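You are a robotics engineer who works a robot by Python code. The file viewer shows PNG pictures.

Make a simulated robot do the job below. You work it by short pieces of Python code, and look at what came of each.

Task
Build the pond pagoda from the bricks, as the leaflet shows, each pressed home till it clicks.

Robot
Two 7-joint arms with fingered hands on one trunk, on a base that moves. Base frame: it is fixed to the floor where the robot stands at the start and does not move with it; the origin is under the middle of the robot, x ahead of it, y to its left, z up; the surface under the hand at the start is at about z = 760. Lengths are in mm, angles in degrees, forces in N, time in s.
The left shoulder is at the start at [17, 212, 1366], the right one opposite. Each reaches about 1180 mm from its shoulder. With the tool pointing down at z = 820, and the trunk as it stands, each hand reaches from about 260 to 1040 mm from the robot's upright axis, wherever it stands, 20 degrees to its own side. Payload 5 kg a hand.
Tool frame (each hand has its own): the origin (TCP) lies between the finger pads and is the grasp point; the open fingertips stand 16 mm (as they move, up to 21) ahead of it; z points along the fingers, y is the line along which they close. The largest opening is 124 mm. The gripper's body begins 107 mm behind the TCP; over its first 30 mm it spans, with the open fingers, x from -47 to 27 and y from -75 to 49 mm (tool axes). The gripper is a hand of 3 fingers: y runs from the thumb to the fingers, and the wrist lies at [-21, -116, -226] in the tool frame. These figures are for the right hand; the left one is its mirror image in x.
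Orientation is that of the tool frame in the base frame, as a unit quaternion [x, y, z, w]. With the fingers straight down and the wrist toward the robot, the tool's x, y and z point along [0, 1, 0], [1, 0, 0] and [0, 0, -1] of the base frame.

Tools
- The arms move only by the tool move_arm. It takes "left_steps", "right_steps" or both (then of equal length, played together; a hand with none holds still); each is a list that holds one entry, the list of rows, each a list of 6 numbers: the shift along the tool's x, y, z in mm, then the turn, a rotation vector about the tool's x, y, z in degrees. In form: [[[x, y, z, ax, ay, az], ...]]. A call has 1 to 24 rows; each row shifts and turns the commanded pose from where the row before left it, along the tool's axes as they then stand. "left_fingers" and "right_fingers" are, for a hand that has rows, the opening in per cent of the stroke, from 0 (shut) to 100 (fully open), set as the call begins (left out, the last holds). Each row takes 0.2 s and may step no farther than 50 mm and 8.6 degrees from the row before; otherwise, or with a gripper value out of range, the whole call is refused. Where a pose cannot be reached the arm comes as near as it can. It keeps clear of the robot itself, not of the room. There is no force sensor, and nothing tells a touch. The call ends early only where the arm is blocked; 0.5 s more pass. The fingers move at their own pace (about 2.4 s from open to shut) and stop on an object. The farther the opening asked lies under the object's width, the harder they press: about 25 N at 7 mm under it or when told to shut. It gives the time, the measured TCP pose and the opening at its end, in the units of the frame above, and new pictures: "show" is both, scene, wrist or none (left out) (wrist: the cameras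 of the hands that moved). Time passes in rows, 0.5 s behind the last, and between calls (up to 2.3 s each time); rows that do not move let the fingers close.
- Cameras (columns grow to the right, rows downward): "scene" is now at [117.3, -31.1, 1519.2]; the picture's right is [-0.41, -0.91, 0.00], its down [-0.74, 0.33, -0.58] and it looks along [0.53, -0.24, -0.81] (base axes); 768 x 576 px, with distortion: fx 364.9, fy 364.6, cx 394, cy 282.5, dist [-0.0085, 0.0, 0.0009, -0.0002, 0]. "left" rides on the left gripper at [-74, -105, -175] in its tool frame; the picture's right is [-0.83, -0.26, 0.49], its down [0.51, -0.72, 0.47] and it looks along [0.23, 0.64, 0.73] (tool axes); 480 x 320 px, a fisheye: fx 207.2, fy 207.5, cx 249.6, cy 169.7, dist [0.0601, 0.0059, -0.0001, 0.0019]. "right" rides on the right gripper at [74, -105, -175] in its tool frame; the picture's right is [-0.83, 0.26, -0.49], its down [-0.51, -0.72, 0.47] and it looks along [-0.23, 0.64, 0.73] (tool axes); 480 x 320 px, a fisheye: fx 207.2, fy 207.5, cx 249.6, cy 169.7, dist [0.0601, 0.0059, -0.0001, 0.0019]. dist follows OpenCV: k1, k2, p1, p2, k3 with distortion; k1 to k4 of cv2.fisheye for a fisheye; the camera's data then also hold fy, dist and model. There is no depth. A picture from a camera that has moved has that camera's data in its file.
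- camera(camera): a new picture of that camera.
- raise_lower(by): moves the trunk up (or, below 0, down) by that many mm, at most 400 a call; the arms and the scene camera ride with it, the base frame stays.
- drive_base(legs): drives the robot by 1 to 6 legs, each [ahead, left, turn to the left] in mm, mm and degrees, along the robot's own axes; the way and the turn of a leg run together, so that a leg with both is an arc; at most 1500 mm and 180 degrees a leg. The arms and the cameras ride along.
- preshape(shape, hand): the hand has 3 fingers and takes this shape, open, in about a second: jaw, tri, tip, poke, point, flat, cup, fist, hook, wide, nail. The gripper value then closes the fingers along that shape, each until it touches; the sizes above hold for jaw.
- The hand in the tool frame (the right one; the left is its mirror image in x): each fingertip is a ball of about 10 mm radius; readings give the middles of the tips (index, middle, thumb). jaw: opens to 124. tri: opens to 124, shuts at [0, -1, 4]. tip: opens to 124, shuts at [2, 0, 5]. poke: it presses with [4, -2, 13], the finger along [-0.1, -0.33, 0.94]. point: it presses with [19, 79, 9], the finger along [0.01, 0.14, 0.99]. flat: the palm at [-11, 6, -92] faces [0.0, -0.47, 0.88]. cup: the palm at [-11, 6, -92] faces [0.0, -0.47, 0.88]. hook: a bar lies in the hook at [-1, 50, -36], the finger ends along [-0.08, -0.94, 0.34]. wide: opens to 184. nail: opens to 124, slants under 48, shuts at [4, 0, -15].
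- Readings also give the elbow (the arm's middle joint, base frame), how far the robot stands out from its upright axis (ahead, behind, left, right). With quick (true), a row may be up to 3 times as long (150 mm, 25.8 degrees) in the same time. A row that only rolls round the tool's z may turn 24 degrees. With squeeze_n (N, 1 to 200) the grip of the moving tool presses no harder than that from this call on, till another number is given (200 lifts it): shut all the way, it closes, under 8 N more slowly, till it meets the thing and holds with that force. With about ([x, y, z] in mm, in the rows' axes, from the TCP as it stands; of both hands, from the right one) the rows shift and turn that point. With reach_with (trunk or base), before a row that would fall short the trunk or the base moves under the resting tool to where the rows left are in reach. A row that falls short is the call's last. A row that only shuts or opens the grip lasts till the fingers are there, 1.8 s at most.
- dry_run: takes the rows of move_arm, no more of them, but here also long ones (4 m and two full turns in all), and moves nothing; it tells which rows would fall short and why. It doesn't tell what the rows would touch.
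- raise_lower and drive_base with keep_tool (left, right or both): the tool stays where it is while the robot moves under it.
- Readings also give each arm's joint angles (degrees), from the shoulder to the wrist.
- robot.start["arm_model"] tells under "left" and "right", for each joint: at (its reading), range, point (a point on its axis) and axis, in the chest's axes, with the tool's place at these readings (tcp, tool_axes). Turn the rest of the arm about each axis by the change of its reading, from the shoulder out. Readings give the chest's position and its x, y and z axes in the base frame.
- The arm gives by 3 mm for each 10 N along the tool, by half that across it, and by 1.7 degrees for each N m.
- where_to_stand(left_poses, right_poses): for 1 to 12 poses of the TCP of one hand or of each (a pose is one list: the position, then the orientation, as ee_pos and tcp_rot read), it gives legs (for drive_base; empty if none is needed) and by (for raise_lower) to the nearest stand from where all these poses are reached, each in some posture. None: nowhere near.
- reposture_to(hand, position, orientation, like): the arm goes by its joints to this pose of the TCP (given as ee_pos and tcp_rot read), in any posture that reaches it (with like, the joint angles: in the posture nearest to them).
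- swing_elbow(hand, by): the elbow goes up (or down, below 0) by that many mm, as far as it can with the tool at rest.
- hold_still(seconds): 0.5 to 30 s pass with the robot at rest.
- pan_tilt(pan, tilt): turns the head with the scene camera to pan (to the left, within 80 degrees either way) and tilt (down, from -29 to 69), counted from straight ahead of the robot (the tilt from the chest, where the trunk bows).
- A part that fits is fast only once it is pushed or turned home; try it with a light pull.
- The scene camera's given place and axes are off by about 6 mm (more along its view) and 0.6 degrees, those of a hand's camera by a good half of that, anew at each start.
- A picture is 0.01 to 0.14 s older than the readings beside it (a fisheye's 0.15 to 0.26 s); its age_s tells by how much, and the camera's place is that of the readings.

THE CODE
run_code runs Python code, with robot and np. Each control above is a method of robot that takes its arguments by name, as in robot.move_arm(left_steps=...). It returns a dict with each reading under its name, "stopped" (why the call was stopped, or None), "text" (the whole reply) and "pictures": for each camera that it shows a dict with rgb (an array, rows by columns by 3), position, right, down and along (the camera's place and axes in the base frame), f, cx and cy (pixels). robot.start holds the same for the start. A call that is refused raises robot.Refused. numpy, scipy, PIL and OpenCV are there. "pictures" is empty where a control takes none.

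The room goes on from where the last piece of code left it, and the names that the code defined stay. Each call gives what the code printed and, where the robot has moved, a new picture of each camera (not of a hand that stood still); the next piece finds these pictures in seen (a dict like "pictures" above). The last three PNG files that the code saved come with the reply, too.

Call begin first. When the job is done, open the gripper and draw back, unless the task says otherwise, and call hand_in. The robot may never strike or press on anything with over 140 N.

Request:
begin()

```text
The code runs in /workdir/runs/start0.
t: 0.0
left_ee_pos: [692.6, 33.7, 975.7]
left_tcp_rot: [0.707, 0.707, 0.001, 0.0]
left_width: 123.3
left_shape: jaw
left_fingertips: [[-9.2, 70.8, 4.8], [15.4, 71.1, 5.0], [0.2, -71.7, 2.0]]
left_joint angles: [43.1, 15.8, -35.4, 107.2, 10.4, -94.4, 38.0]
left_elbow: [290.7, 322.4, 990.6]
right_ee_pos: [483.2, -487.6, 1021.2]
right_tcp_rot: [0.706, 0.708, 0.0, 0.0]
right_width: 123.7
right_shape: jaw
right_fingertips: [[8.5, 71.0, 5.0], [-16.4, 71.7, 5.1], [-0.4, -71.7, 2.5]]
right_joint angles: [3.0, 37.6, 27.8, 127.1, 45.4, -90.7, 4.2]
right_elbow: [0.6, -515.3, 995.4]
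trunk travel left (down, up): [-549.0, 14.0]
robot x, y, heading: [-0.3, 1.8, -0.1]
stands out: [788.0, 260.0, 407.0, 606.0]
chest position: [-2.4, 1.3, 1369.8]
chest axes: [[0.984, 0.0, -0.1782], [0.0, 1.0, 0.0], [0.1782, 0.0, 0.984]]
head pan, tilt: [-24.1, 54.4]
at 0 s; pictures: scene, right, left
```

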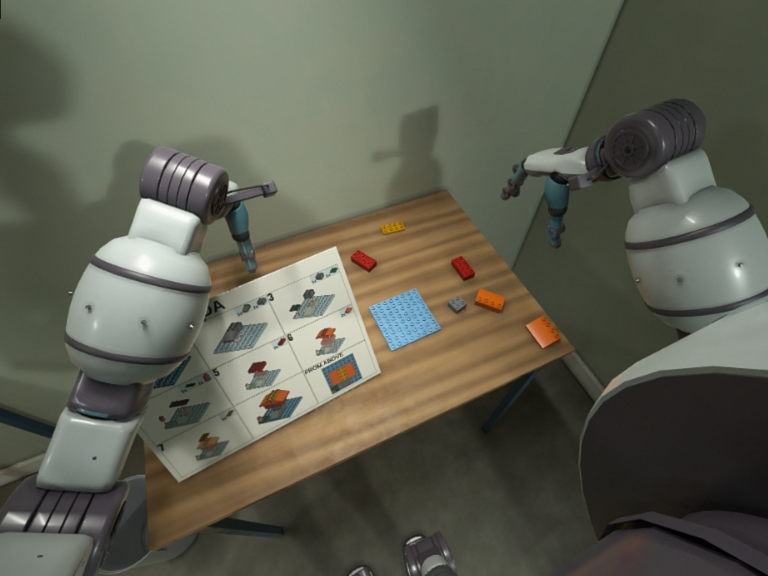

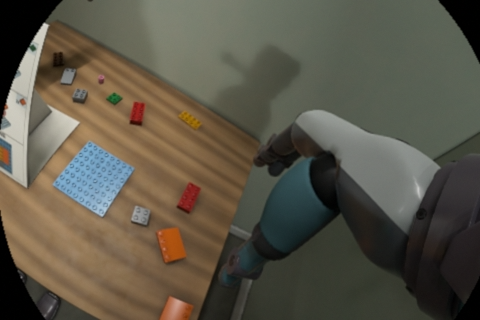

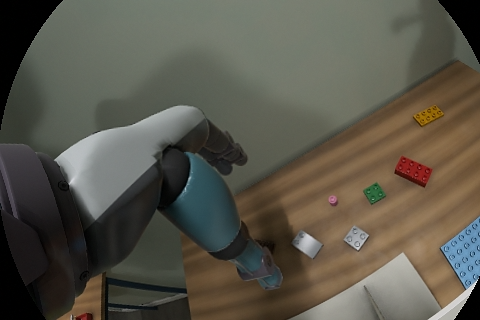

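```python
import cv2, json
from PIL import Image
print(robot.start.keys())
for k,v in robot.start.items():
    if k not in ('pictures','text'): print(k, v)
for k,p in robot.start['pictures'].items():
    print(k, {a:b for a,b in p.items() if a!='rgb'})
def save(img,name,crop=None,s=3):
    if crop is not None:
        x0,y0,x1,y1=crop; img=img[y0:y1,x0:x1]
    img=cv2.resize(np.ascontiguousarray(img),None,fx=s,fy=s,interpolation=cv2.INTER_CUBIC)
    Image.fromarray(img).save(name)
P=robot.start['pictures']
save(P['scene']['rgb'],'a.png',(130,230,400,490),4)
save(P['scene']['rgb'],'b.png',(330,180,590,380),4)
```

```text
dict_keys(['stopped', 'text', 't', 'left_ee_pos', 'left_tcp_rot', 'left_width', 'left_shape', 'left_fingertips', 'left_joint angles', 'left_elbow', 'right_ee_pos', 'right_tcp_rot', 'right_width', 'right_shape', 'right_fingertips', 'right_joint angles', 'right_elbow', 'trunk travel left (down, up)', 'robot x, y, heading', 'stands out', 'chest position', 'chest axes', 'head pan, tilt', 'pictures', 'arm_model'])
stopped None
t 0.0
left_ee_pos [692.6, 33.7, 975.7]
left_tcp_rot [0.707, 0.707, 0.001, 0.0]
left_width 123.3
left_shape jaw
left_fingertips [[-9.2, 70.8, 4.8], [15.4, 71.1, 5.0], [0.2, -71.7, 2.0]]
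left_joint angles [43.1, 15.8, -35.4, 107.2, 10.4, -94.4, 38.0]
left_elbow [290.7, 322.4, 990.6]
right_ee_pos [483.2, -487.6, 1021.2]
right_tcp_rot [0.706, 0.708, 0.0, 0.0]
right_width 123.7
right_shape jaw
right_fingertips [[8.5, 71.0, 5.0], [-16.4, 71.7, 5.1], [-0.4, -71.7, 2.5]]
right_joint angles [3.0, 37.6, 27.8, 127.1, 45.4, -90.7, 4.2]
right_elbow [0.6, -515.3, 995.4]
trunk travel left (down, up) [-549.0, 14.0]
robot x, y, heading [-0.3, 1.8, -0.1]
stands out [788.0, 260.0, 407.0, 606.0]
chest position [-2.4, 1.3, 1369.8]
chest axes [[0.984, 0.0, -0.1782], [0.0, 1.0, 0.0], [0.1782, 0.0, 0.984]]
head pan, tilt [-24.1, 54.4]
arm_model {'left': {'at': [43.09, 15.84, -35.41, 107.15, 10.39, -94.38, 37.96], 'range': [[-66.0, 170.0], [-23.0, 147.0], [-147.0, 147.0], [2.0, 144.0], [-164.0, 164.0], [-115.0, 115.0], [-172.0, 172.0]], 'point': [[20.0, 127.9, 0.0], [20.0, 211.7, 0.0], [114.3, 250.9, -100.8], [359.7, 322.3, -320.2], [457.2, 239.1, -250.8], [600.8, 55.0, -61.9], [641.2, 55.0, -99.3]], 'axis': [[0.0, -1.0, 0.0], [0.7302, 0.0, 0.6832], [-0.6572, -0.273, 0.7025], [-0.2711, -0.7841, -0.5583], [-0.4781, 0.6131, -0.6289], [-0.4174, -0.7886, -0.4515], [-0.734, -0.0003, 0.6791]], 'slides': [False, False, False, False, False, False, False], 'tcp': [754.8, 33.7, -263.3], 'tool_axes': [[-0.0005, 1.0, 0.0], [0.9841, 0.0005, 0.1775], [0.1775, 0.0001, -0.9841]]}, 'right': {'at': [2.96, 37.64, 27.79, 127.11, 45.44, -90.68, 4.25], 'range': [[-66.0, 170.0], [-23.0, 147.0], [-147.0, 147.0], [2.0, 144.0], [-164.0, 164.0], [-115.0, 115.0], [-172.0, 172.0]], 'point': [[20.0, -128.0, 0.0], [20.0, -211.7, 0.0], [25.9, -299.4, -113.5], [70.8, -517.1, -366.5], [185.2, -532.2, -277.4], [385.8, -509.9, -55.0], [426.2, -509.9, -92.4]], 'axis': [[0.0, -1.0, 0.0], [-0.9987, 0.0, -0.0517], [0.0409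, -0.6106, -0.7908], [-0.4936, -0.7005, 0.5154], [0.6681, 0.074, 0.7404], [0.0504, -0.9973, 0.0542], [0.7344, 0.0002, -0.6788]], 'slides': [False, False, False, False, False, False, False], 'tcp': [539.9, -488.6, -256.3], 'tool_axes': [[-0.0001, 1.0, 0.0002], [0.984, 0.0001, 0.178], [0.178, 0.0002, -0.984]]}}
scene {'position': array([ 117.3,  -31.1, 1519.2]), 'right': array([-0.409 , -0.9125,  0.    ]), 'down': array([-0.7418,  0.3325, -0.5824]), 'along': array([ 0.5314, -0.2382, -0.8129]), 'f': 364.9, 'cx': 394.0, 'cy': 282.5, 'fy': 364.6, 'dist': array([-0.0085,  0.    ,  0.0009, -0.0002,  0.    ]), 'model': 'radial', 'age_s': 0.103}
right {'position': array([ 376.9, -414.3, 1196.1]), 'right': array([ 0.2633, -0.8298,  0.492 ]), 'down': array([-0.7214, -0.508 , -0.4706]), 'along': array([ 0.6405, -0.231 , -0.7324]), 'f': 207.2, 'cx': 249.6, 'cy': 169.7, 'fy': 207.5, 'dist': array([ 0.0601,  0.0059, -0.0001,  0.0019]), 'model': 'fisheye', 'age_s': 0.164}
left {'position': array([ 587.2,  -40.4, 1152.1]), 'right': array([-0.2627, -0.8298, -0.4924]), 'down': array([-0.7226,  0.5074, -0.4695]), 'along': array([ 0.6394,  0.2325, -0.7329]), 'f': 207.2, 'cx': 249.6, 'cy': 169.7, 'fy': 207.5, 'dist': array([ 0.0601,  0.0059, -0.0001,  0.0019]), 'model': 'fisheye', 'age_s': 0.192}
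at 0 s; pictures: a.png, b.png
```

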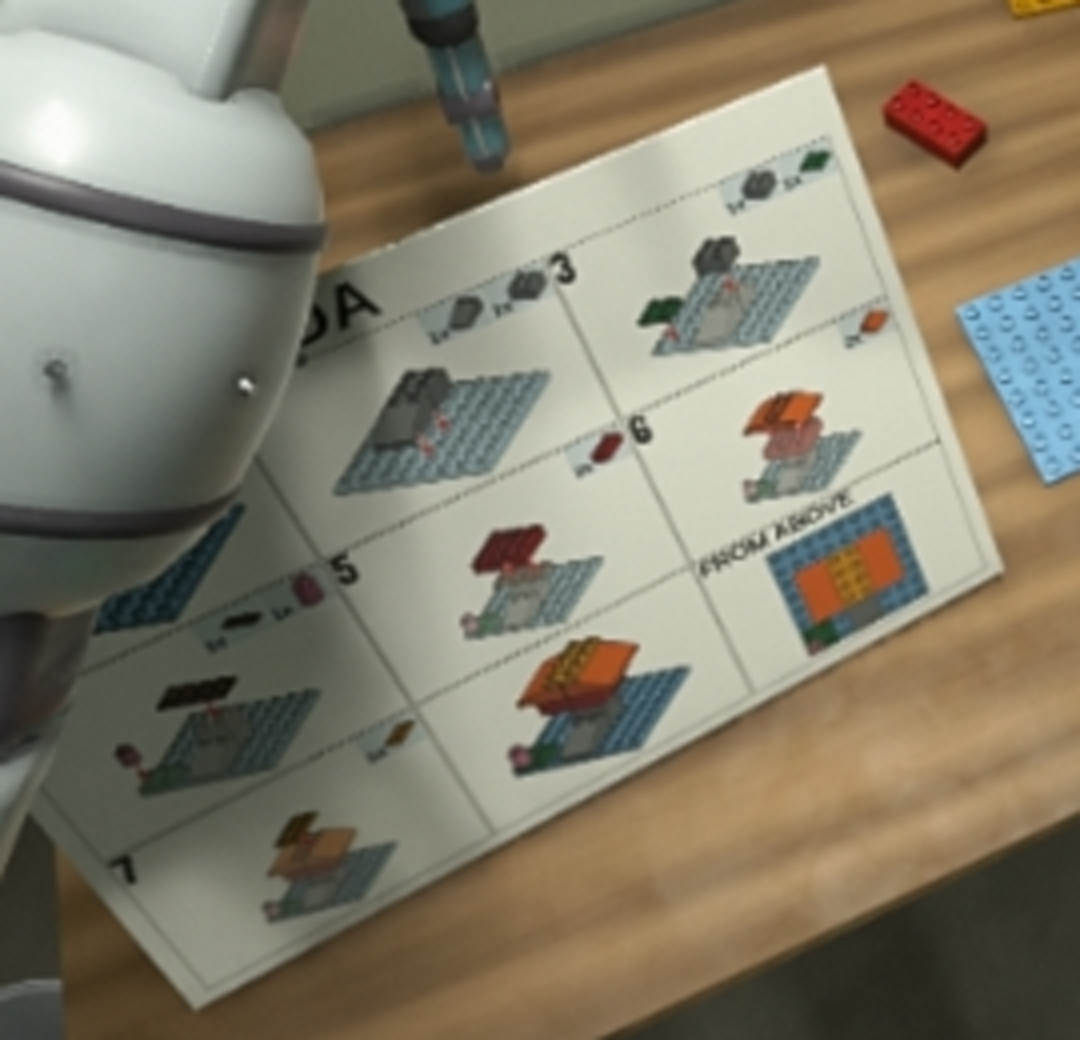

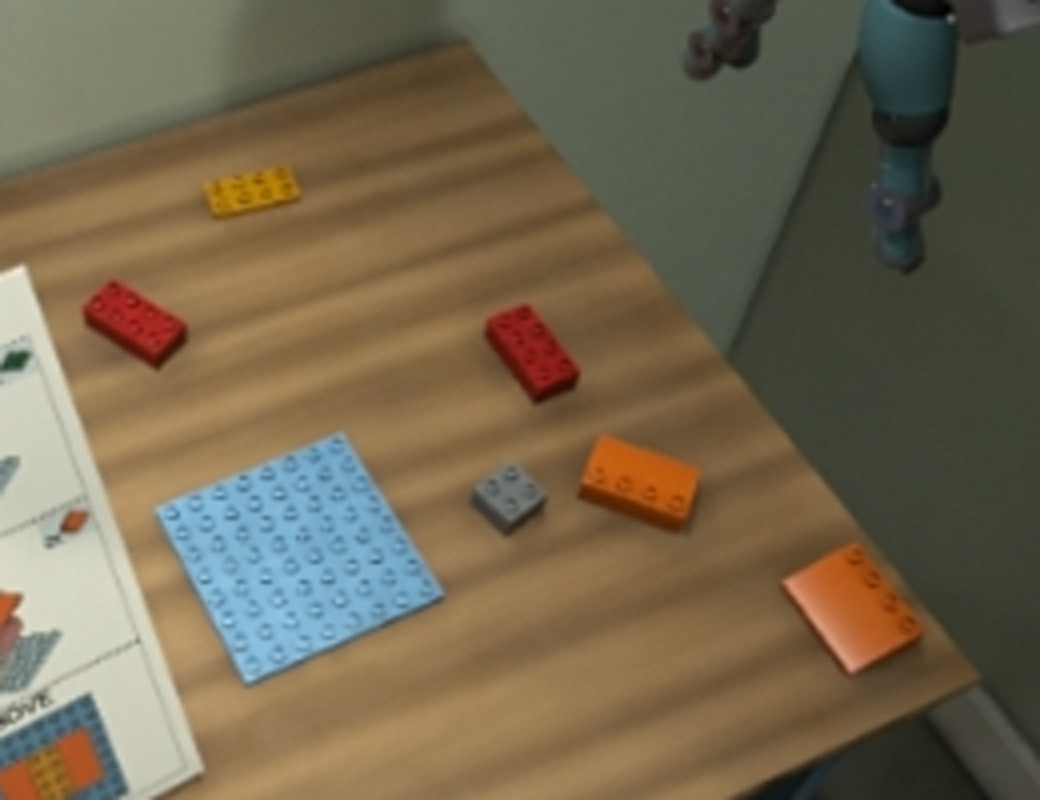

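```python
from scipy.spatial.transform import Rotation as Rot
np.set_printoptions(precision=1,suppress=True)
def Kd(p):
    K=np.array([[p['f'],0,p['cx']],[0,p.get('fy',p['f']),p['cy']],[0,0,1.]])
    return K,np.array(p['dist'],float)
def Rc(p):
    R=np.stack([p['right'],p['down'],p['along']],1).astype(float)
    u,_,vt=np.linalg.svd(R); return u@vt
def ray(p,uv):
    K,d=Kd(p); uv=np.array(uv,float).reshape(-1,1,2)
    if p['model']=='fisheye': n=cv2.fisheye.undistortPoints(uv,K,d)
    else: n=cv2.undistortPoints(uv,K,d)
    n=n.reshape(-1,2); r=np.c_[n,np.ones(len(n))]; r/=np.linalg.norm(r,axis=1)[:,None]
    return r@Rc(p).T
def onz(p,uv,z=760):
    r=ray(p,uv); o=np.array(p['position'],float)
    return np.squeeze(o+r*((z-o[2])/r[:,2])[:,None])
def proj(p,X):
    X=np.array(X,float).reshape(-1,3); c=(X-p['position'])@Rc(p); K,d=Kd(p)
    if p['model']=='fisheye':
        r=np.hypot(c[:,0],c[:,1]); th=np.arctan2(r,c[:,2])
        td=th*(1+d[0]*th**2+d[1]*th**4+d[2]*th**6+d[3]*th**8); s=td/np.maximum(r,1e-9)
        return np.c_[K[0,0]*c[:,0]*s+K[0,2],K[1,1]*c[:,1]*s+K[1,2]]
    return cv2.projectPoints(c.reshape(-1,1,3),np.zeros(3),np.zeros(3),K,d)[0].reshape(-1,2)
def tri(obs):
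    A=np.zeros((3,3));b=np.zeros(3)
    for p,uv in obs:
        r=ray(p,uv)[0];M=np.eye(3)-np.outer(r,r);A+=M;b+=M@p['position']
    X=np.linalg.solve(A,b)
    return X,[np.round(proj(p,X)[0]-uv,1) for p,uv in obs]
S=P['scene']
for n,uv in dict(plA=(369.3,307.3),plB=(415.5,288),plC=(441,329),plD=(392,351),tabFR=(447,190),tabNR=(575,350),tabNL=(150,550),lfBR=(380.5,373),lfBL=(179,482),yel=(393,228),red1=(364,260),red2=(463,268),gr=(457,304),or1=(490,300),or2=(543,332)).items():
    print(n,onz(S,uv))
print(tri([(S,(336,246.5)),(P['right'],(48,24))]))
print(tri([(S,(380.5,373)),(P['right'],(27,187))]))
print(tri([(S,(393,228)),(P['right'],(190,120)),(P['left'],(428,115))]))
for n,uv in dict(pink=(333,200),green=(374,193),g22=(356,237),slope=(307,244),red=(413,170),stand=(404,253)).items(): print(n,onz(P['left'],uv,770))
print(onz(P['right'],(58,60),770))
```

```text
plA [ 570.3 -168.1  760. ]
plB [ 575.7 -296.2  760. ]
plC [ 446.  -299.3  760. ]
plD [ 441.9 -171.7  760. ]
tabFR [ 871.4 -551.1  760. ]
tabNR [ 274.5 -550.8  760. ]
tabNL [275.8 348.5 760. ]
lfBR [ 404.7 -127.8  760. ]
lfBL [362.8 293.5 760. ]
yel [ 790.4 -329.7  760. ]
red1 [ 714.2 -210.6  760. ]
red2 [ 582.2 -438.8  760. ]
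gr [ 491.  -368.2  760. ]
or1 [ 467.8 -448.7  760. ]
or2 [ 341.5 -513.1  760. ]
(array([ 561.4, -114.5, 1021.9]), [array([-0.3, -1.3]), array([-1. ,  1.4])])
(array([ 411.8, -127.7,  751.6]), [array([-1.2, -1.4]), array([-0.5,  1.9])])
(array([ 789.9, -332.2,  767.3]), [array([ 0.9, -1.9]), array([-1. ,  0.6]), array([-0.7,  1.2])])
pink [744.4 -55.9 770. ]
green [ 714.4 -128.7  770. ]
g22 [661.  -59.3 770. ]
slope [691.5  25.3 770. ]
red [ 710.6 -217.2  770. ]
stand [ 596.4 -116.6  770. ]
[724.1 112.5 770. ]
at 0 s; pictures: none, as the robot has not moved
```

```python
ST={'r':robot.start}
LOG=[]
def upd(r):
    if 'left_ee_pos' in r: ST['r']=r
    if r.get('stopped'): print('STOPPED:',r['stopped'])
    return r
def pose(h,r=None):
    r=r or ST['r']; return np.array(r[h+'_ee_pos'],float),Rot.from_quat(r[h+'_tcp_rot'])
CMD={h:pose(h) for h in('left','right')}
def sync(h=None):
    for k in ([h] if h else ['left','right']): CMD[k]=pose(k)
R0=Rot.from_matrix(np.array([[0,1,0],[1,0,0],[0,0,-1.]]).T)
def Rdown(yaw=0): return Rot.from_euler('z',yaw,degrees=True)*R0
def mkrows(p0,r0,p1,r1,step=40,astep=7,n=None):
    d=np.linalg.norm(p1-p0); rv=(r0.inv()*r1).as_rotvec(); a=np.degrees(np.linalg.norm(rv))
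    n=n or max(1,int(np.ceil(max(d/step,a/astep))))
    rows=[];rp=r0
    for i in range(n):
        rn=r0*Rot.from_rotvec(rv*(i+1)/n)
        rows.append([float(v) for v in list(rp.inv().apply((p1-p0)/n))+list(np.degrees((rp.inv()*rn).as_rotvec()))]);rp=rn
    return rows
def mv(h,p=None,R=None,d=None,f=None,step=40,astep=7,show=None,quiet=False,hold=0,**kw):
    p0,r0=CMD[h]
    p1=np.array(p,float) if p is not None else p0.copy()
    if d is not None: p1=p1+np.array(d,float)
    r1=R if R is not None else r0
    rows=mkrows(p0,r0,p1,r1,step,astep)+[[0.]*6]*hold
    while rows:
        ch,rows=rows[:24],rows[24:]
        a={h+'_steps':[ch]}
        if f is not None: a[h+'_fingers']=f
        if show and not rows: a['show']=show
        r=upd(robot.move_arm(**a,**kw))
        if r.get('stopped'):
            print(r['text']); sync(h); return r
    CMD[h]=(p1,r1)
    pm,rm=pose(h)
    e=pm-p1; ea=np.degrees((rm*r1.inv()).as_rotvec())
    if np.linalg.norm(e)>12: print(r['text'])
    if not quiet: print(h,'at',pm,'err',e,'aerr',ea,'w',r[h+'_width'],'j',r[h+'_joint angles'])
    return r
def dry(h,p,R):
    p0,r0=CMD[h]; rows=mkrows(p0,r0,np.array(p,float),R,step=60,astep=12)
    r=robot.dry_run(**{h+'_steps':[rows]}); print(r['text']); return r
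dry('left',[692,34,1150],R0)
r=mv('left',d=[0,0,170])
print(r['text'])
```

```text
every row is in reach
left fingertips at the last pose, as now bent (base frame): [[763.0, 25.0, 1146.0], [763.0, 50.0, 1145.0], [620.0, 34.0, 1149.0]]
left at [ 692.6   33.4 1146.8] err [ 0.  -0.3  1.1] aerr [0. 0. 0.] w 123.9 j [56.2, 12.3, -31.0, 110.8, 16.2, -111.3, 35.9]
t: 1.6
left_ee_pos: [692.6, 33.4, 1146.8]
left_tcp_rot: [0.707, 0.707, 0.001, 0.0]
left_width: 123.9
left_shape: jaw
left_fingertips: [[-9.2, 70.8, 4.8], [15.4, 71.1, 5.0], [0.2, -71.7, 2.0]]
left_joint angles: [56.2, 12.3, -31.0, 110.8, 16.2, -111.3, 35.9]
left_elbow: [374.0, 296.5, 1062.6]
right_ee_pos: [483.3, -487.6, 1021.1]
right_tcp_rot: [0.706, 0.708, 0.0, 0.0]
right_width: 123.7
right_shape: jaw
right_fingertips: [[8.5, 71.0, 5.0], [-16.4, 71.7, 5.1], [-0.4, -71.7, 2.5]]
right_joint angles: [3.0, 37.7, 27.8, 127.2, 45.5, -90.7, 4.3]
right_elbow: [1.1, -516.0, 996.5]
left joints allow a turn about the tool's z of: [230.0, -10.0]
trunk travel left (down, up): [-549.0, 14.0]
robot x, y, heading: [-0.3, 1.8, -0.1]
stands out: [789.0, 260.0, 378.0, 606.0]
chest position: [-2.0, 1.3, 1369.5]
chest axes: [[0.9837, 0.0, -0.1796], [0.0, 1.0, 0.0], [0.1796, 0.0, 0.9837]]
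head pan, tilt: [-24.1, 54.4]
at 2 s; pictures: scene, left
```

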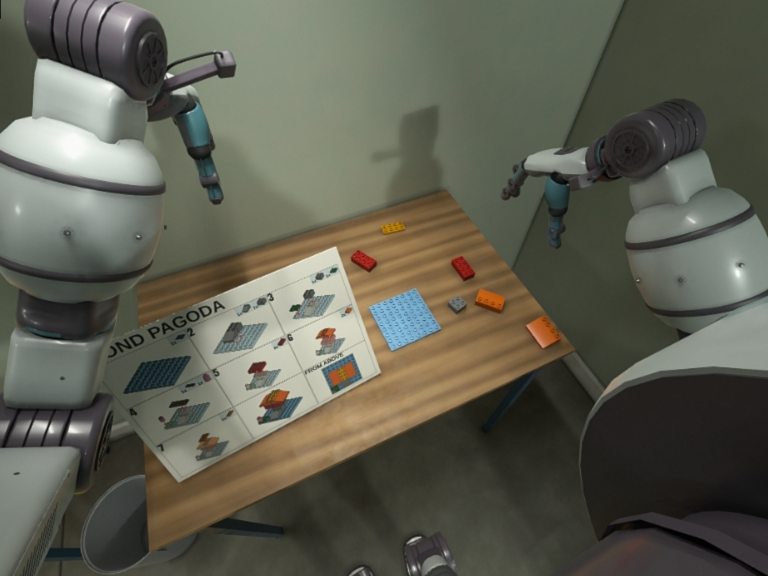

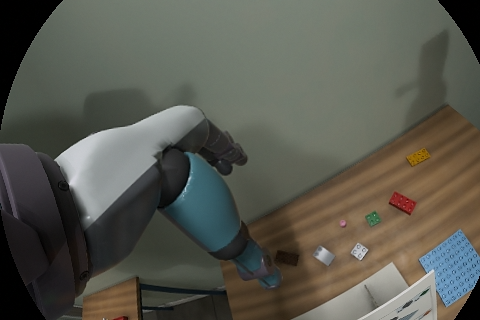

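```python
LBR=np.array([406,-128,760.]); LBL=np.array([364,291,760.])
Lu=(LBR-LBL)/np.linalg.norm(LBR-LBL)   # to the right on the page
hz=np.array([-Lu[1],Lu[0],0]); 
Lv=hz*np.cos(np.radians(59.5))+np.array([0,0,1])*np.sin(np.radians(59.5))
Ln=np.cross(Lu,Lv); print(Lu*100,Lv*100,Ln*100)
S=seen['scene']
print(proj(S,[LBL,LBR,LBR+297*Lv,LBL+297*Lv]))
def rect(p,o,u,v,w,h,s=3):
    xs=(np.arange(int(w*s))+.5)/s; ys=(np.arange(int(h*s))+.5)/s
    X=o+xs[None,:,None]*u+ys[:,None,None]*v
    uv=proj(p,X.reshape(-1,3)).reshape(len(ys),len(xs),2).astype(np.float32)
    return cv2.remap(p['rgb'],uv[...,0],uv[...,1],cv2.INTER_CUBIC)
r=upd(robot.pan_tilt(pan=-60,tilt=35)); Image.fromarray(r['pictures']['scene']['rgb']).save('a.png'); SR=r['pictures']['scene']
r=upd(robot.pan_tilt(pan=0,tilt=69)); Image.fromarray(r['pictures']['scene']['rgb']).save('b.png'); SD=r['pictures']['scene']
r=upd(robot.pan_tilt(pan=10,tilt=55))
Image.fromarray(rect(r['pictures']['scene'],LBL+305*Lv-10*Lu,Lu,-Lv,440,315,2.5)).save('c.png')
Rl=Rot.from_matrix(np.stack([-Lu,Lv,-Ln],1))
print(Rl.as_matrix()*100)
```

```text
[ 10.  -99.5   0. ] [50.5  5.1 86.2] [-85.7  -8.6  50.8]
[[180.2 481. ]
 [380.4 372.6]
 [336.3 249.8]
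 [ 77.9 357.5]]
[[-10.   50.5  85.7]
 [ 99.5   5.1   8.6]
 [  0.   86.2 -50.8]]
at 6 s; pictures: scene, a.png, b.png, c.png
```

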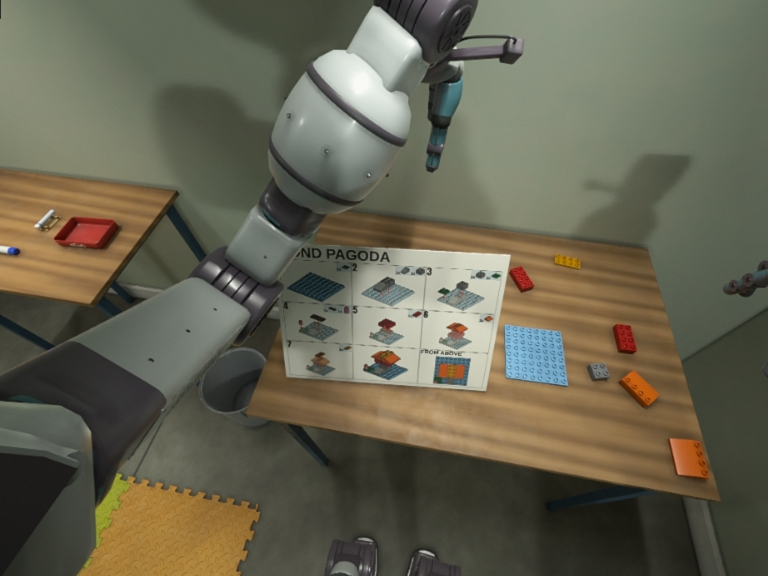

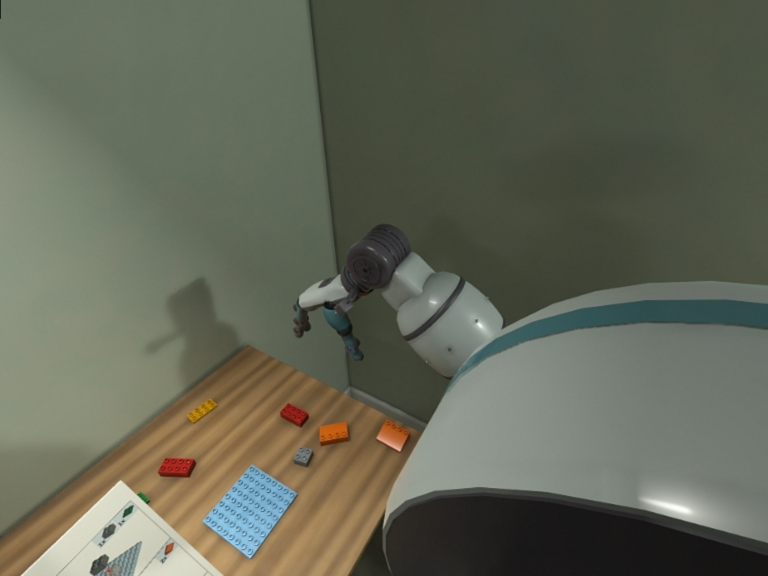

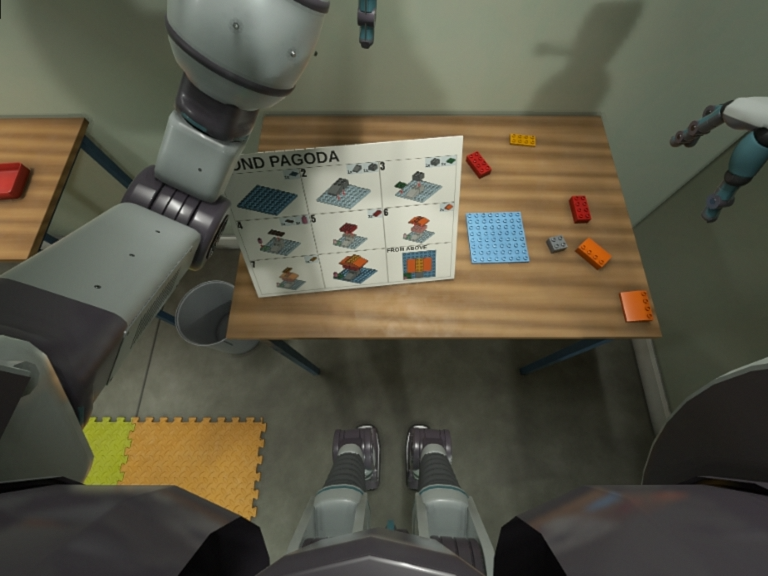

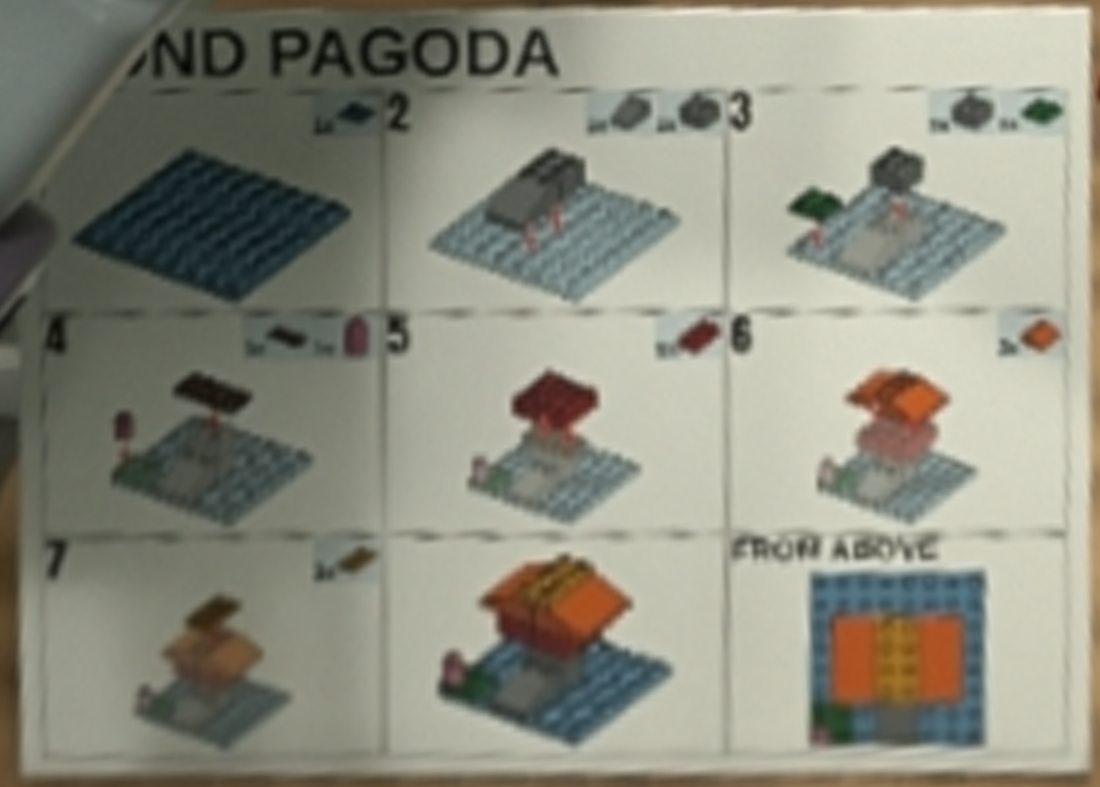

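```python
print('right wall foot',onz(SD,[(640,360),(655,420)],0), 'corner',onz(SR,(347,393),0),'back wall',onz(SD,(225,250),0))
print('table',onz(SD,[(263,116),(600,116),(660,337),(229,337)]))
print('other table',onz(SD,[(86,118),(33,260)]), 'bin',onz(SD,[(176,315),(215,281),(215,350)],300))
AM=robot.start['arm_model']
def chest(r=None):
    r=r or ST['r']; A=np.array(r['chest axes']).T; u,_,vt=np.linalg.svd(A); return np.array(r['chest position'],float),u@vt
def fk(h,q,ch=None):
    m=AM[h]; c,A=ch or chest(); R=np.eye(3);t=np.zeros(3);pts=[]
    for i in range(7):
        p=np.array(m['point'][i]);a=np.array(m['axis'][i]);a=a/np.linalg.norm(a)
        pts.append(R@p+t)
        Ri=Rot.from_rotvec(a*np.radians(q[i]-m['at'][i])).as_matrix()
        t=R@(p-Ri@p)+t; R=R@Ri
    T=R@np.array(m['tcp'])+t; Ax=R@np.array(m['tool_axes']).T
    return c+A@T,Rot.from_matrix(A@Ax),np.array(pts)@A.T+c
for h in('left','right'):
    p,R,pts=fk(h,ST['r'][h+'_joint angles']); print(p,pose(h)[0],np.degrees((R*pose(h)[1].inv()).magnitude()),pts,ST['r'][h+'_elbow'])
```

```text
right wall foot [[  350.9 -1007.9     0. ]
 [  120.5 -1010.3     0. ]] corner [  914.5 -1011.1     0. ] back wall [852.1 774.7   0. ]
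table [[ 872.7  349.   760. ]
 [ 873.8 -551.   760. ]
 [ 274.3 -551.3  760. ]
 [ 274.7  340.7  760. ]]
other table [[869.3 823.8 760. ]
 [450.9 814.1 760. ]] bin [[455.6 746.7 300. ]
 [580.8 634.9 300. ]
 [335.6 591.2 300. ]]
[ 694.7   36.1 1145.8] [ 692.5   33.4 1146.3] 0.24812438016708196 [[  17.5  129.2 1365.9]
 [  17.5  213.  1365.9]
 [ 117.9  243.8 1268.2]
 [ 376.6  297.7 1059.3]
 [ 463.2  221.3 1148.3]
 [ 579.2   57.2 1371.5]
 [ 612.2   57.3 1327.5]] [374.0, 296.5, 1062.6]
[ 483.2 -487.4 1021.1] [ 483.3 -487.6 1021.1] 0.1812548427036164 [[  17.5 -126.7 1365.9]
 [  17.5 -210.4 1365.9]
 [   3.  -298.2 1253.3]
 [   2.  -516.2  996.6]
 [ 130.5 -531.2 1063.8]
 [ 367.6 -508.8 1246.8]
 [ 400.7 -508.8 1202.7]] [1.1, -516.0, 996.5]
at 6 s; pictures: none, as the robot has not moved
```

```python
from scipy.optimize import least_squares
def ik(h,p,R,q0=None,ch=None,w=0.02):
    q0=np.array(q0 if q0 is not None else ST['r'][h+'_joint angles'],float); rg=np.array(AM[h]['range']); ch=ch or chest()
    def f(q):
        T,A,_=fk(h,q,ch); return np.r_[T-p,np.degrees((A*R.inv()).as_rotvec())*5,w*(q-q0)]
    s=least_squares(f,np.clip(q0,rg[:,0]+.1,rg[:,1]-.1),bounds=(rg[:,0],rg[:,1]))
    return s.x,np.linalg.norm(s.fun[:6]),fk(h,s.x,ch)[2]
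CAMT={'left':np.array([-74,-105,-175.]),'right':np.array([74,-105,-175.])}
def lookpose(a,b,D=205):
    c=LBL+a*Lu+b*Lv+D*Ln
    return c-Rl.apply(CAMT['left'])
for a,b in[(210,130),(210,50),(350,50),(70,50),(350,215),(70,215)]:
    p=lookpose(a,b); q,e,pts=ik('left',p,Rl); print(p,q,round(e,1),pts[3],pts[5])
dry('left',[450,200,1150],R0)
dry('left',[430,200,1120],Rl)
```

```text
[470.5 165.  977.7] [ 22.8  54.1 -72.5 134.1 -70.9 -82.4  96.5] 0.0 [  94.8  580.4 1067.2] [216.6 161.  992.4]
[430.1 160.9 908.8] [ 23.6  52.6 -82.6 127.4 -77.5 -87.9 103.5] 0.0 [  95.2  571.6 1056.9] [176.2 156.9 923.5]
[444.1  21.6 908.8] [ 32.   34.8 -90.3 121.4 -74.8 -95.1  92.7] 0.0 [169.7 456.4 981.5] [190.1  17.6 923.5]
[416.2 300.2 908.8] [ 17.   69.4 -77.  127.4 -78.9 -84.5 120.2] 0.0 [  49.   648.5 1167.2] [162.2 296.2 923.5]
[ 527.4   30.  1050.9] [ 33.9  34.4 -72.7 132.6 -62.3 -86.2  76.7] 0.0 [192.6 455.1 990.6] [ 273.4   26.  1065.7]
[ 499.5  308.6 1050.9] [-18.4   9.4  10.7 139.4  -7.6 -16.1  20.4] 0.0 [-178.1  297.5  936.1] [ 245.5  304.6 1065.7]
left hand would fall short: row 5 (row 5: joint 4 at its end (1 is at the shoulder); short by 44.0 mm and 0.0 degrees; the last pose is in reach with the trunk moved by -250.0 mm; with reach_with the robot looks for a place from which the rows are in reach)
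left fingertips at the last pose, as now bent (base frame): [[521.0, 191.0, 1147.0], [521.0, 216.0, 1146.0], [378.0, 200.0, 1149.0]]
left hand would fall short: row 4, 5, 6 (row 4: joint 4 at its end (1 is at the shoulder); short by 51.0 mm and 10.0 degrees; no clear posture reaches the last pose from here; it does with the base 0.0 mm ahead and 200.0 to the left; it does with the tool turned by [13.0, -20.0, 18.0] degrees about the base axes; with reach_with the robot looks for a place from which the rows are in reach)
left fingertips at the last pose, as now bent (base frame): [[470.0, 195.0, 1180.0], [469.0, 220.0, 1179.0], [395.0, 196.0, 1058.0]]
at 6 s; pictures: scene
```

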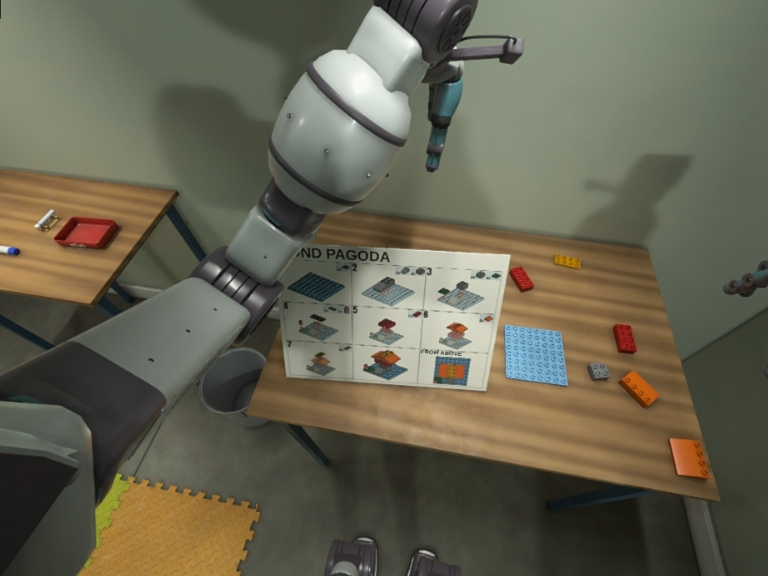

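```python
r=upd(robot.drive_base(legs=[[-300,0,0]])); sync(); print(r['robot x, y, heading'],r['left_ee_pos'],r['right_ee_pos'])
r=upd(robot.preshape(shape='fist',hand='left')); print(r['left_fingertips'],r['left_ee_pos'])
for a,b in[(210,130),(210,50),(350,50),(70,50),(350,215),(70,215)]:
    p=lookpose(a,b); q,e,pts=ik('left',p,Rl); print(p,q,round(e,1),pts[3],pts[5])
dry('left',lookpose(210,130,300),Rl)
```

```text
[-305.5, -0.6, 0.5] [388.3, 34.8, 1146.8] [179.4, -487.2, 1019.8]
[[-9.9, -7.2, -65.0], [13.5, -8.5, -63.6], [-26.9, 25.4, -22.3]] [386.9, 35.4, 1146.1]
[470.5 165.  977.7] [ 37.5  37.4 -54.1 102.6 -55.  -55.4  95.3] 0.0 [ -89.8  479.6 1023.3] [216.6 161.  992.4]
[430.1 160.9 908.8] [ 38.3  39.5 -64.9 100.2 -60.8 -62.1 105.6] 0.0 [ -94.   491.4 1030.5] [176.2 156.9 923.5]
[444.1  21.6 908.8] [ 45.   26.2 -72.8  93.7 -58.8 -69.8 100.5] 0.0 [ -28.7  393.4 1008.2] [190.1  17.6 923.5]
[416.2 300.2 908.8] [  7.5   4.6   5.9 101.4  -9.   -2.6  13.9] 0.0 [-277.5  254.   889.8] [162.2 296.3 923.5]
[ 527.4   30.  1050.9] [ 48.1  23.2 -57.2  96.8 -48.6 -60.4  83.4] 0.0 [   1.9  373.5 1022.6] [ 273.4   26.  1065.7]
[ 499.5  308.6 1050.9] [ 20.7  15.1  -1.7 104.4 -17.5 -20.4  31.1] 0.0 [-171.5  335.5  919.3] [ 245.5  304.6 1065.7]
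every row is in reach
left fingertips at the last pose, as now bent (base frame): [[330.0, 143.0, 1052.0], [329.0, 166.0, 1050.0], [384.0, 130.0, 1059.0]]
at 10 s; pictures: scene, right, left
```

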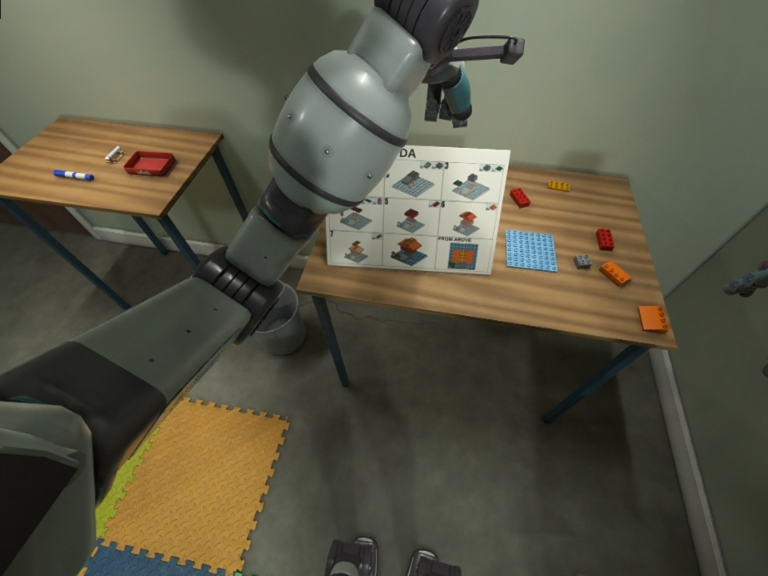

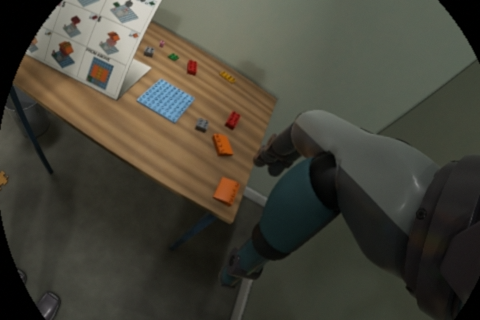

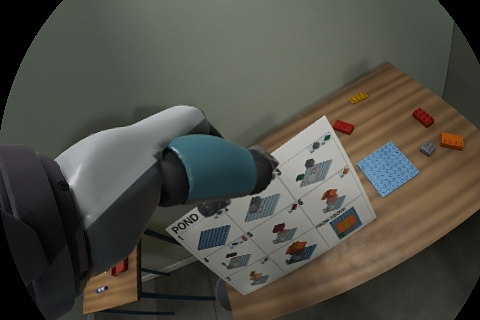

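```python
sync()
r=mv('left',lookpose(210,130,300),Rl,hold=2,show='both')
p=robot.camera(camera='left')['pictures']['left']
Image.fromarray(rect(p,LBL+305*Lv-10*Lu,Lu,-Lv,440,315,2.5)).save('c.png')
```

```text
left at [ 392.   157.  1027.3] err [2.9 0.2 1.4] aerr [ 0.1  0.  -0.2] w 0.0 j [18.3, 28.6, -31.8, 117.6, -53.5, -46.6, 73.2]
at 13 s; pictures: scene, left, c.png
```

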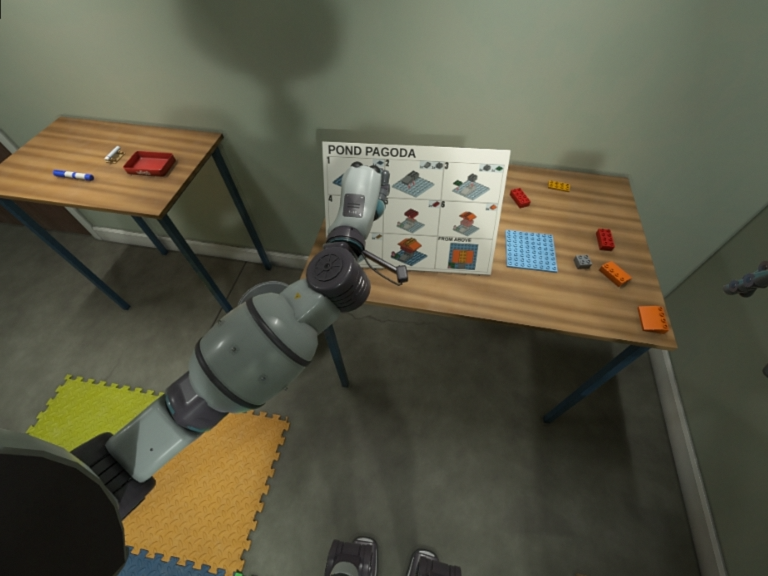

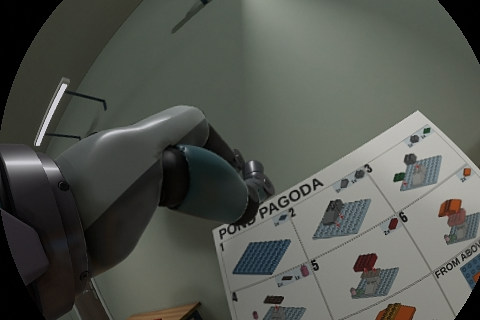

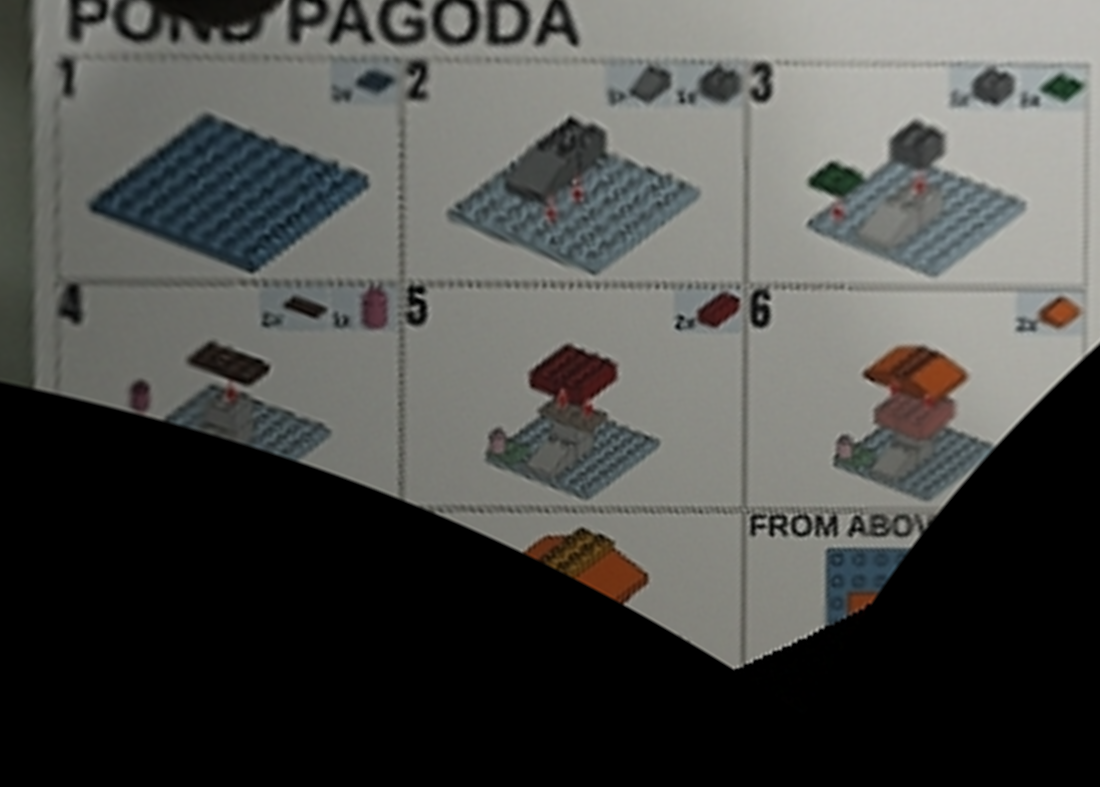

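```python
LV={}
def shot(c): return robot.camera(camera=c)['pictures'][c]
pan={2:(210,215),3:(345,215),6:(345,130),5:(210,130),4:(75,130),7:(75,45),8:(210,45),9:(345,45)}
def panel(k,p,s=6):
    a,b=pan[k]; im=rect(p,LBL+(a-75)*Lu+(b+55)*Lv,Lu,-Lv,160,100,s)
    return np.clip(im.astype(float)*1.4,0,255).astype(np.uint8)
for k in(2,3,6,5,4):
    a,b=pan[k]
    mv('left',lookpose(a,b-15,200),Rl,hold=2)
    LV[k]=shot('left')
Image.fromarray(np.vstack([panel(2,LV[2]),panel(3,LV[3])])).save('a.png')
Image.fromarray(np.vstack([panel(4,LV[4]),panel(5,LV[5])])).save('b.png')
Image.fromarray(panel(6,LV[6])).save('c.png')
```

```text
left at [ 511.4  168.  1034.8] err [ 1.2 -1.  -0.7] aerr [ 0.   0.1 -0.2] w 0.0 j [30.1, 24.6, -31.1, 102.2, -49.7, -40.2, 73.6]
left at [ 525.7   36.1 1037.8] err [2.1 1.5 2.3] aerr [ 0.  -0.1  0.1] w 0.0 j [34.7, 12.4, -37.2, 96.3, -56.3, -45.5, 71.3]
left at [480.5  29.6 962.1] err [-0.2 -0.7 -0.1] aerr [ 0.1 -0.1  0. ] w 0.0 j [28.1, 13.0, -38.9, 95.5, -67.0, -45.0, 81.0]
left at [466.7 164.5 962.2] err [-0.5 -0.2 -0. ] aerr [ 0.1 -0.1  0. ] w 0.0 j [23.5, 25.0, -32.5, 101.6, -61.9, -39.7, 84.7]
left at [455.8 297.9 962.6] err [ 2.  -1.1  0.4] aerr [ 0.1 -0.2 -0.2] w 0.0 j [18.8, 36.1, -25.2, 102.6, -60.5, -33.1, 93.7]
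at 20 s; pictures: scene, left, a.png, b.png, c.png
```

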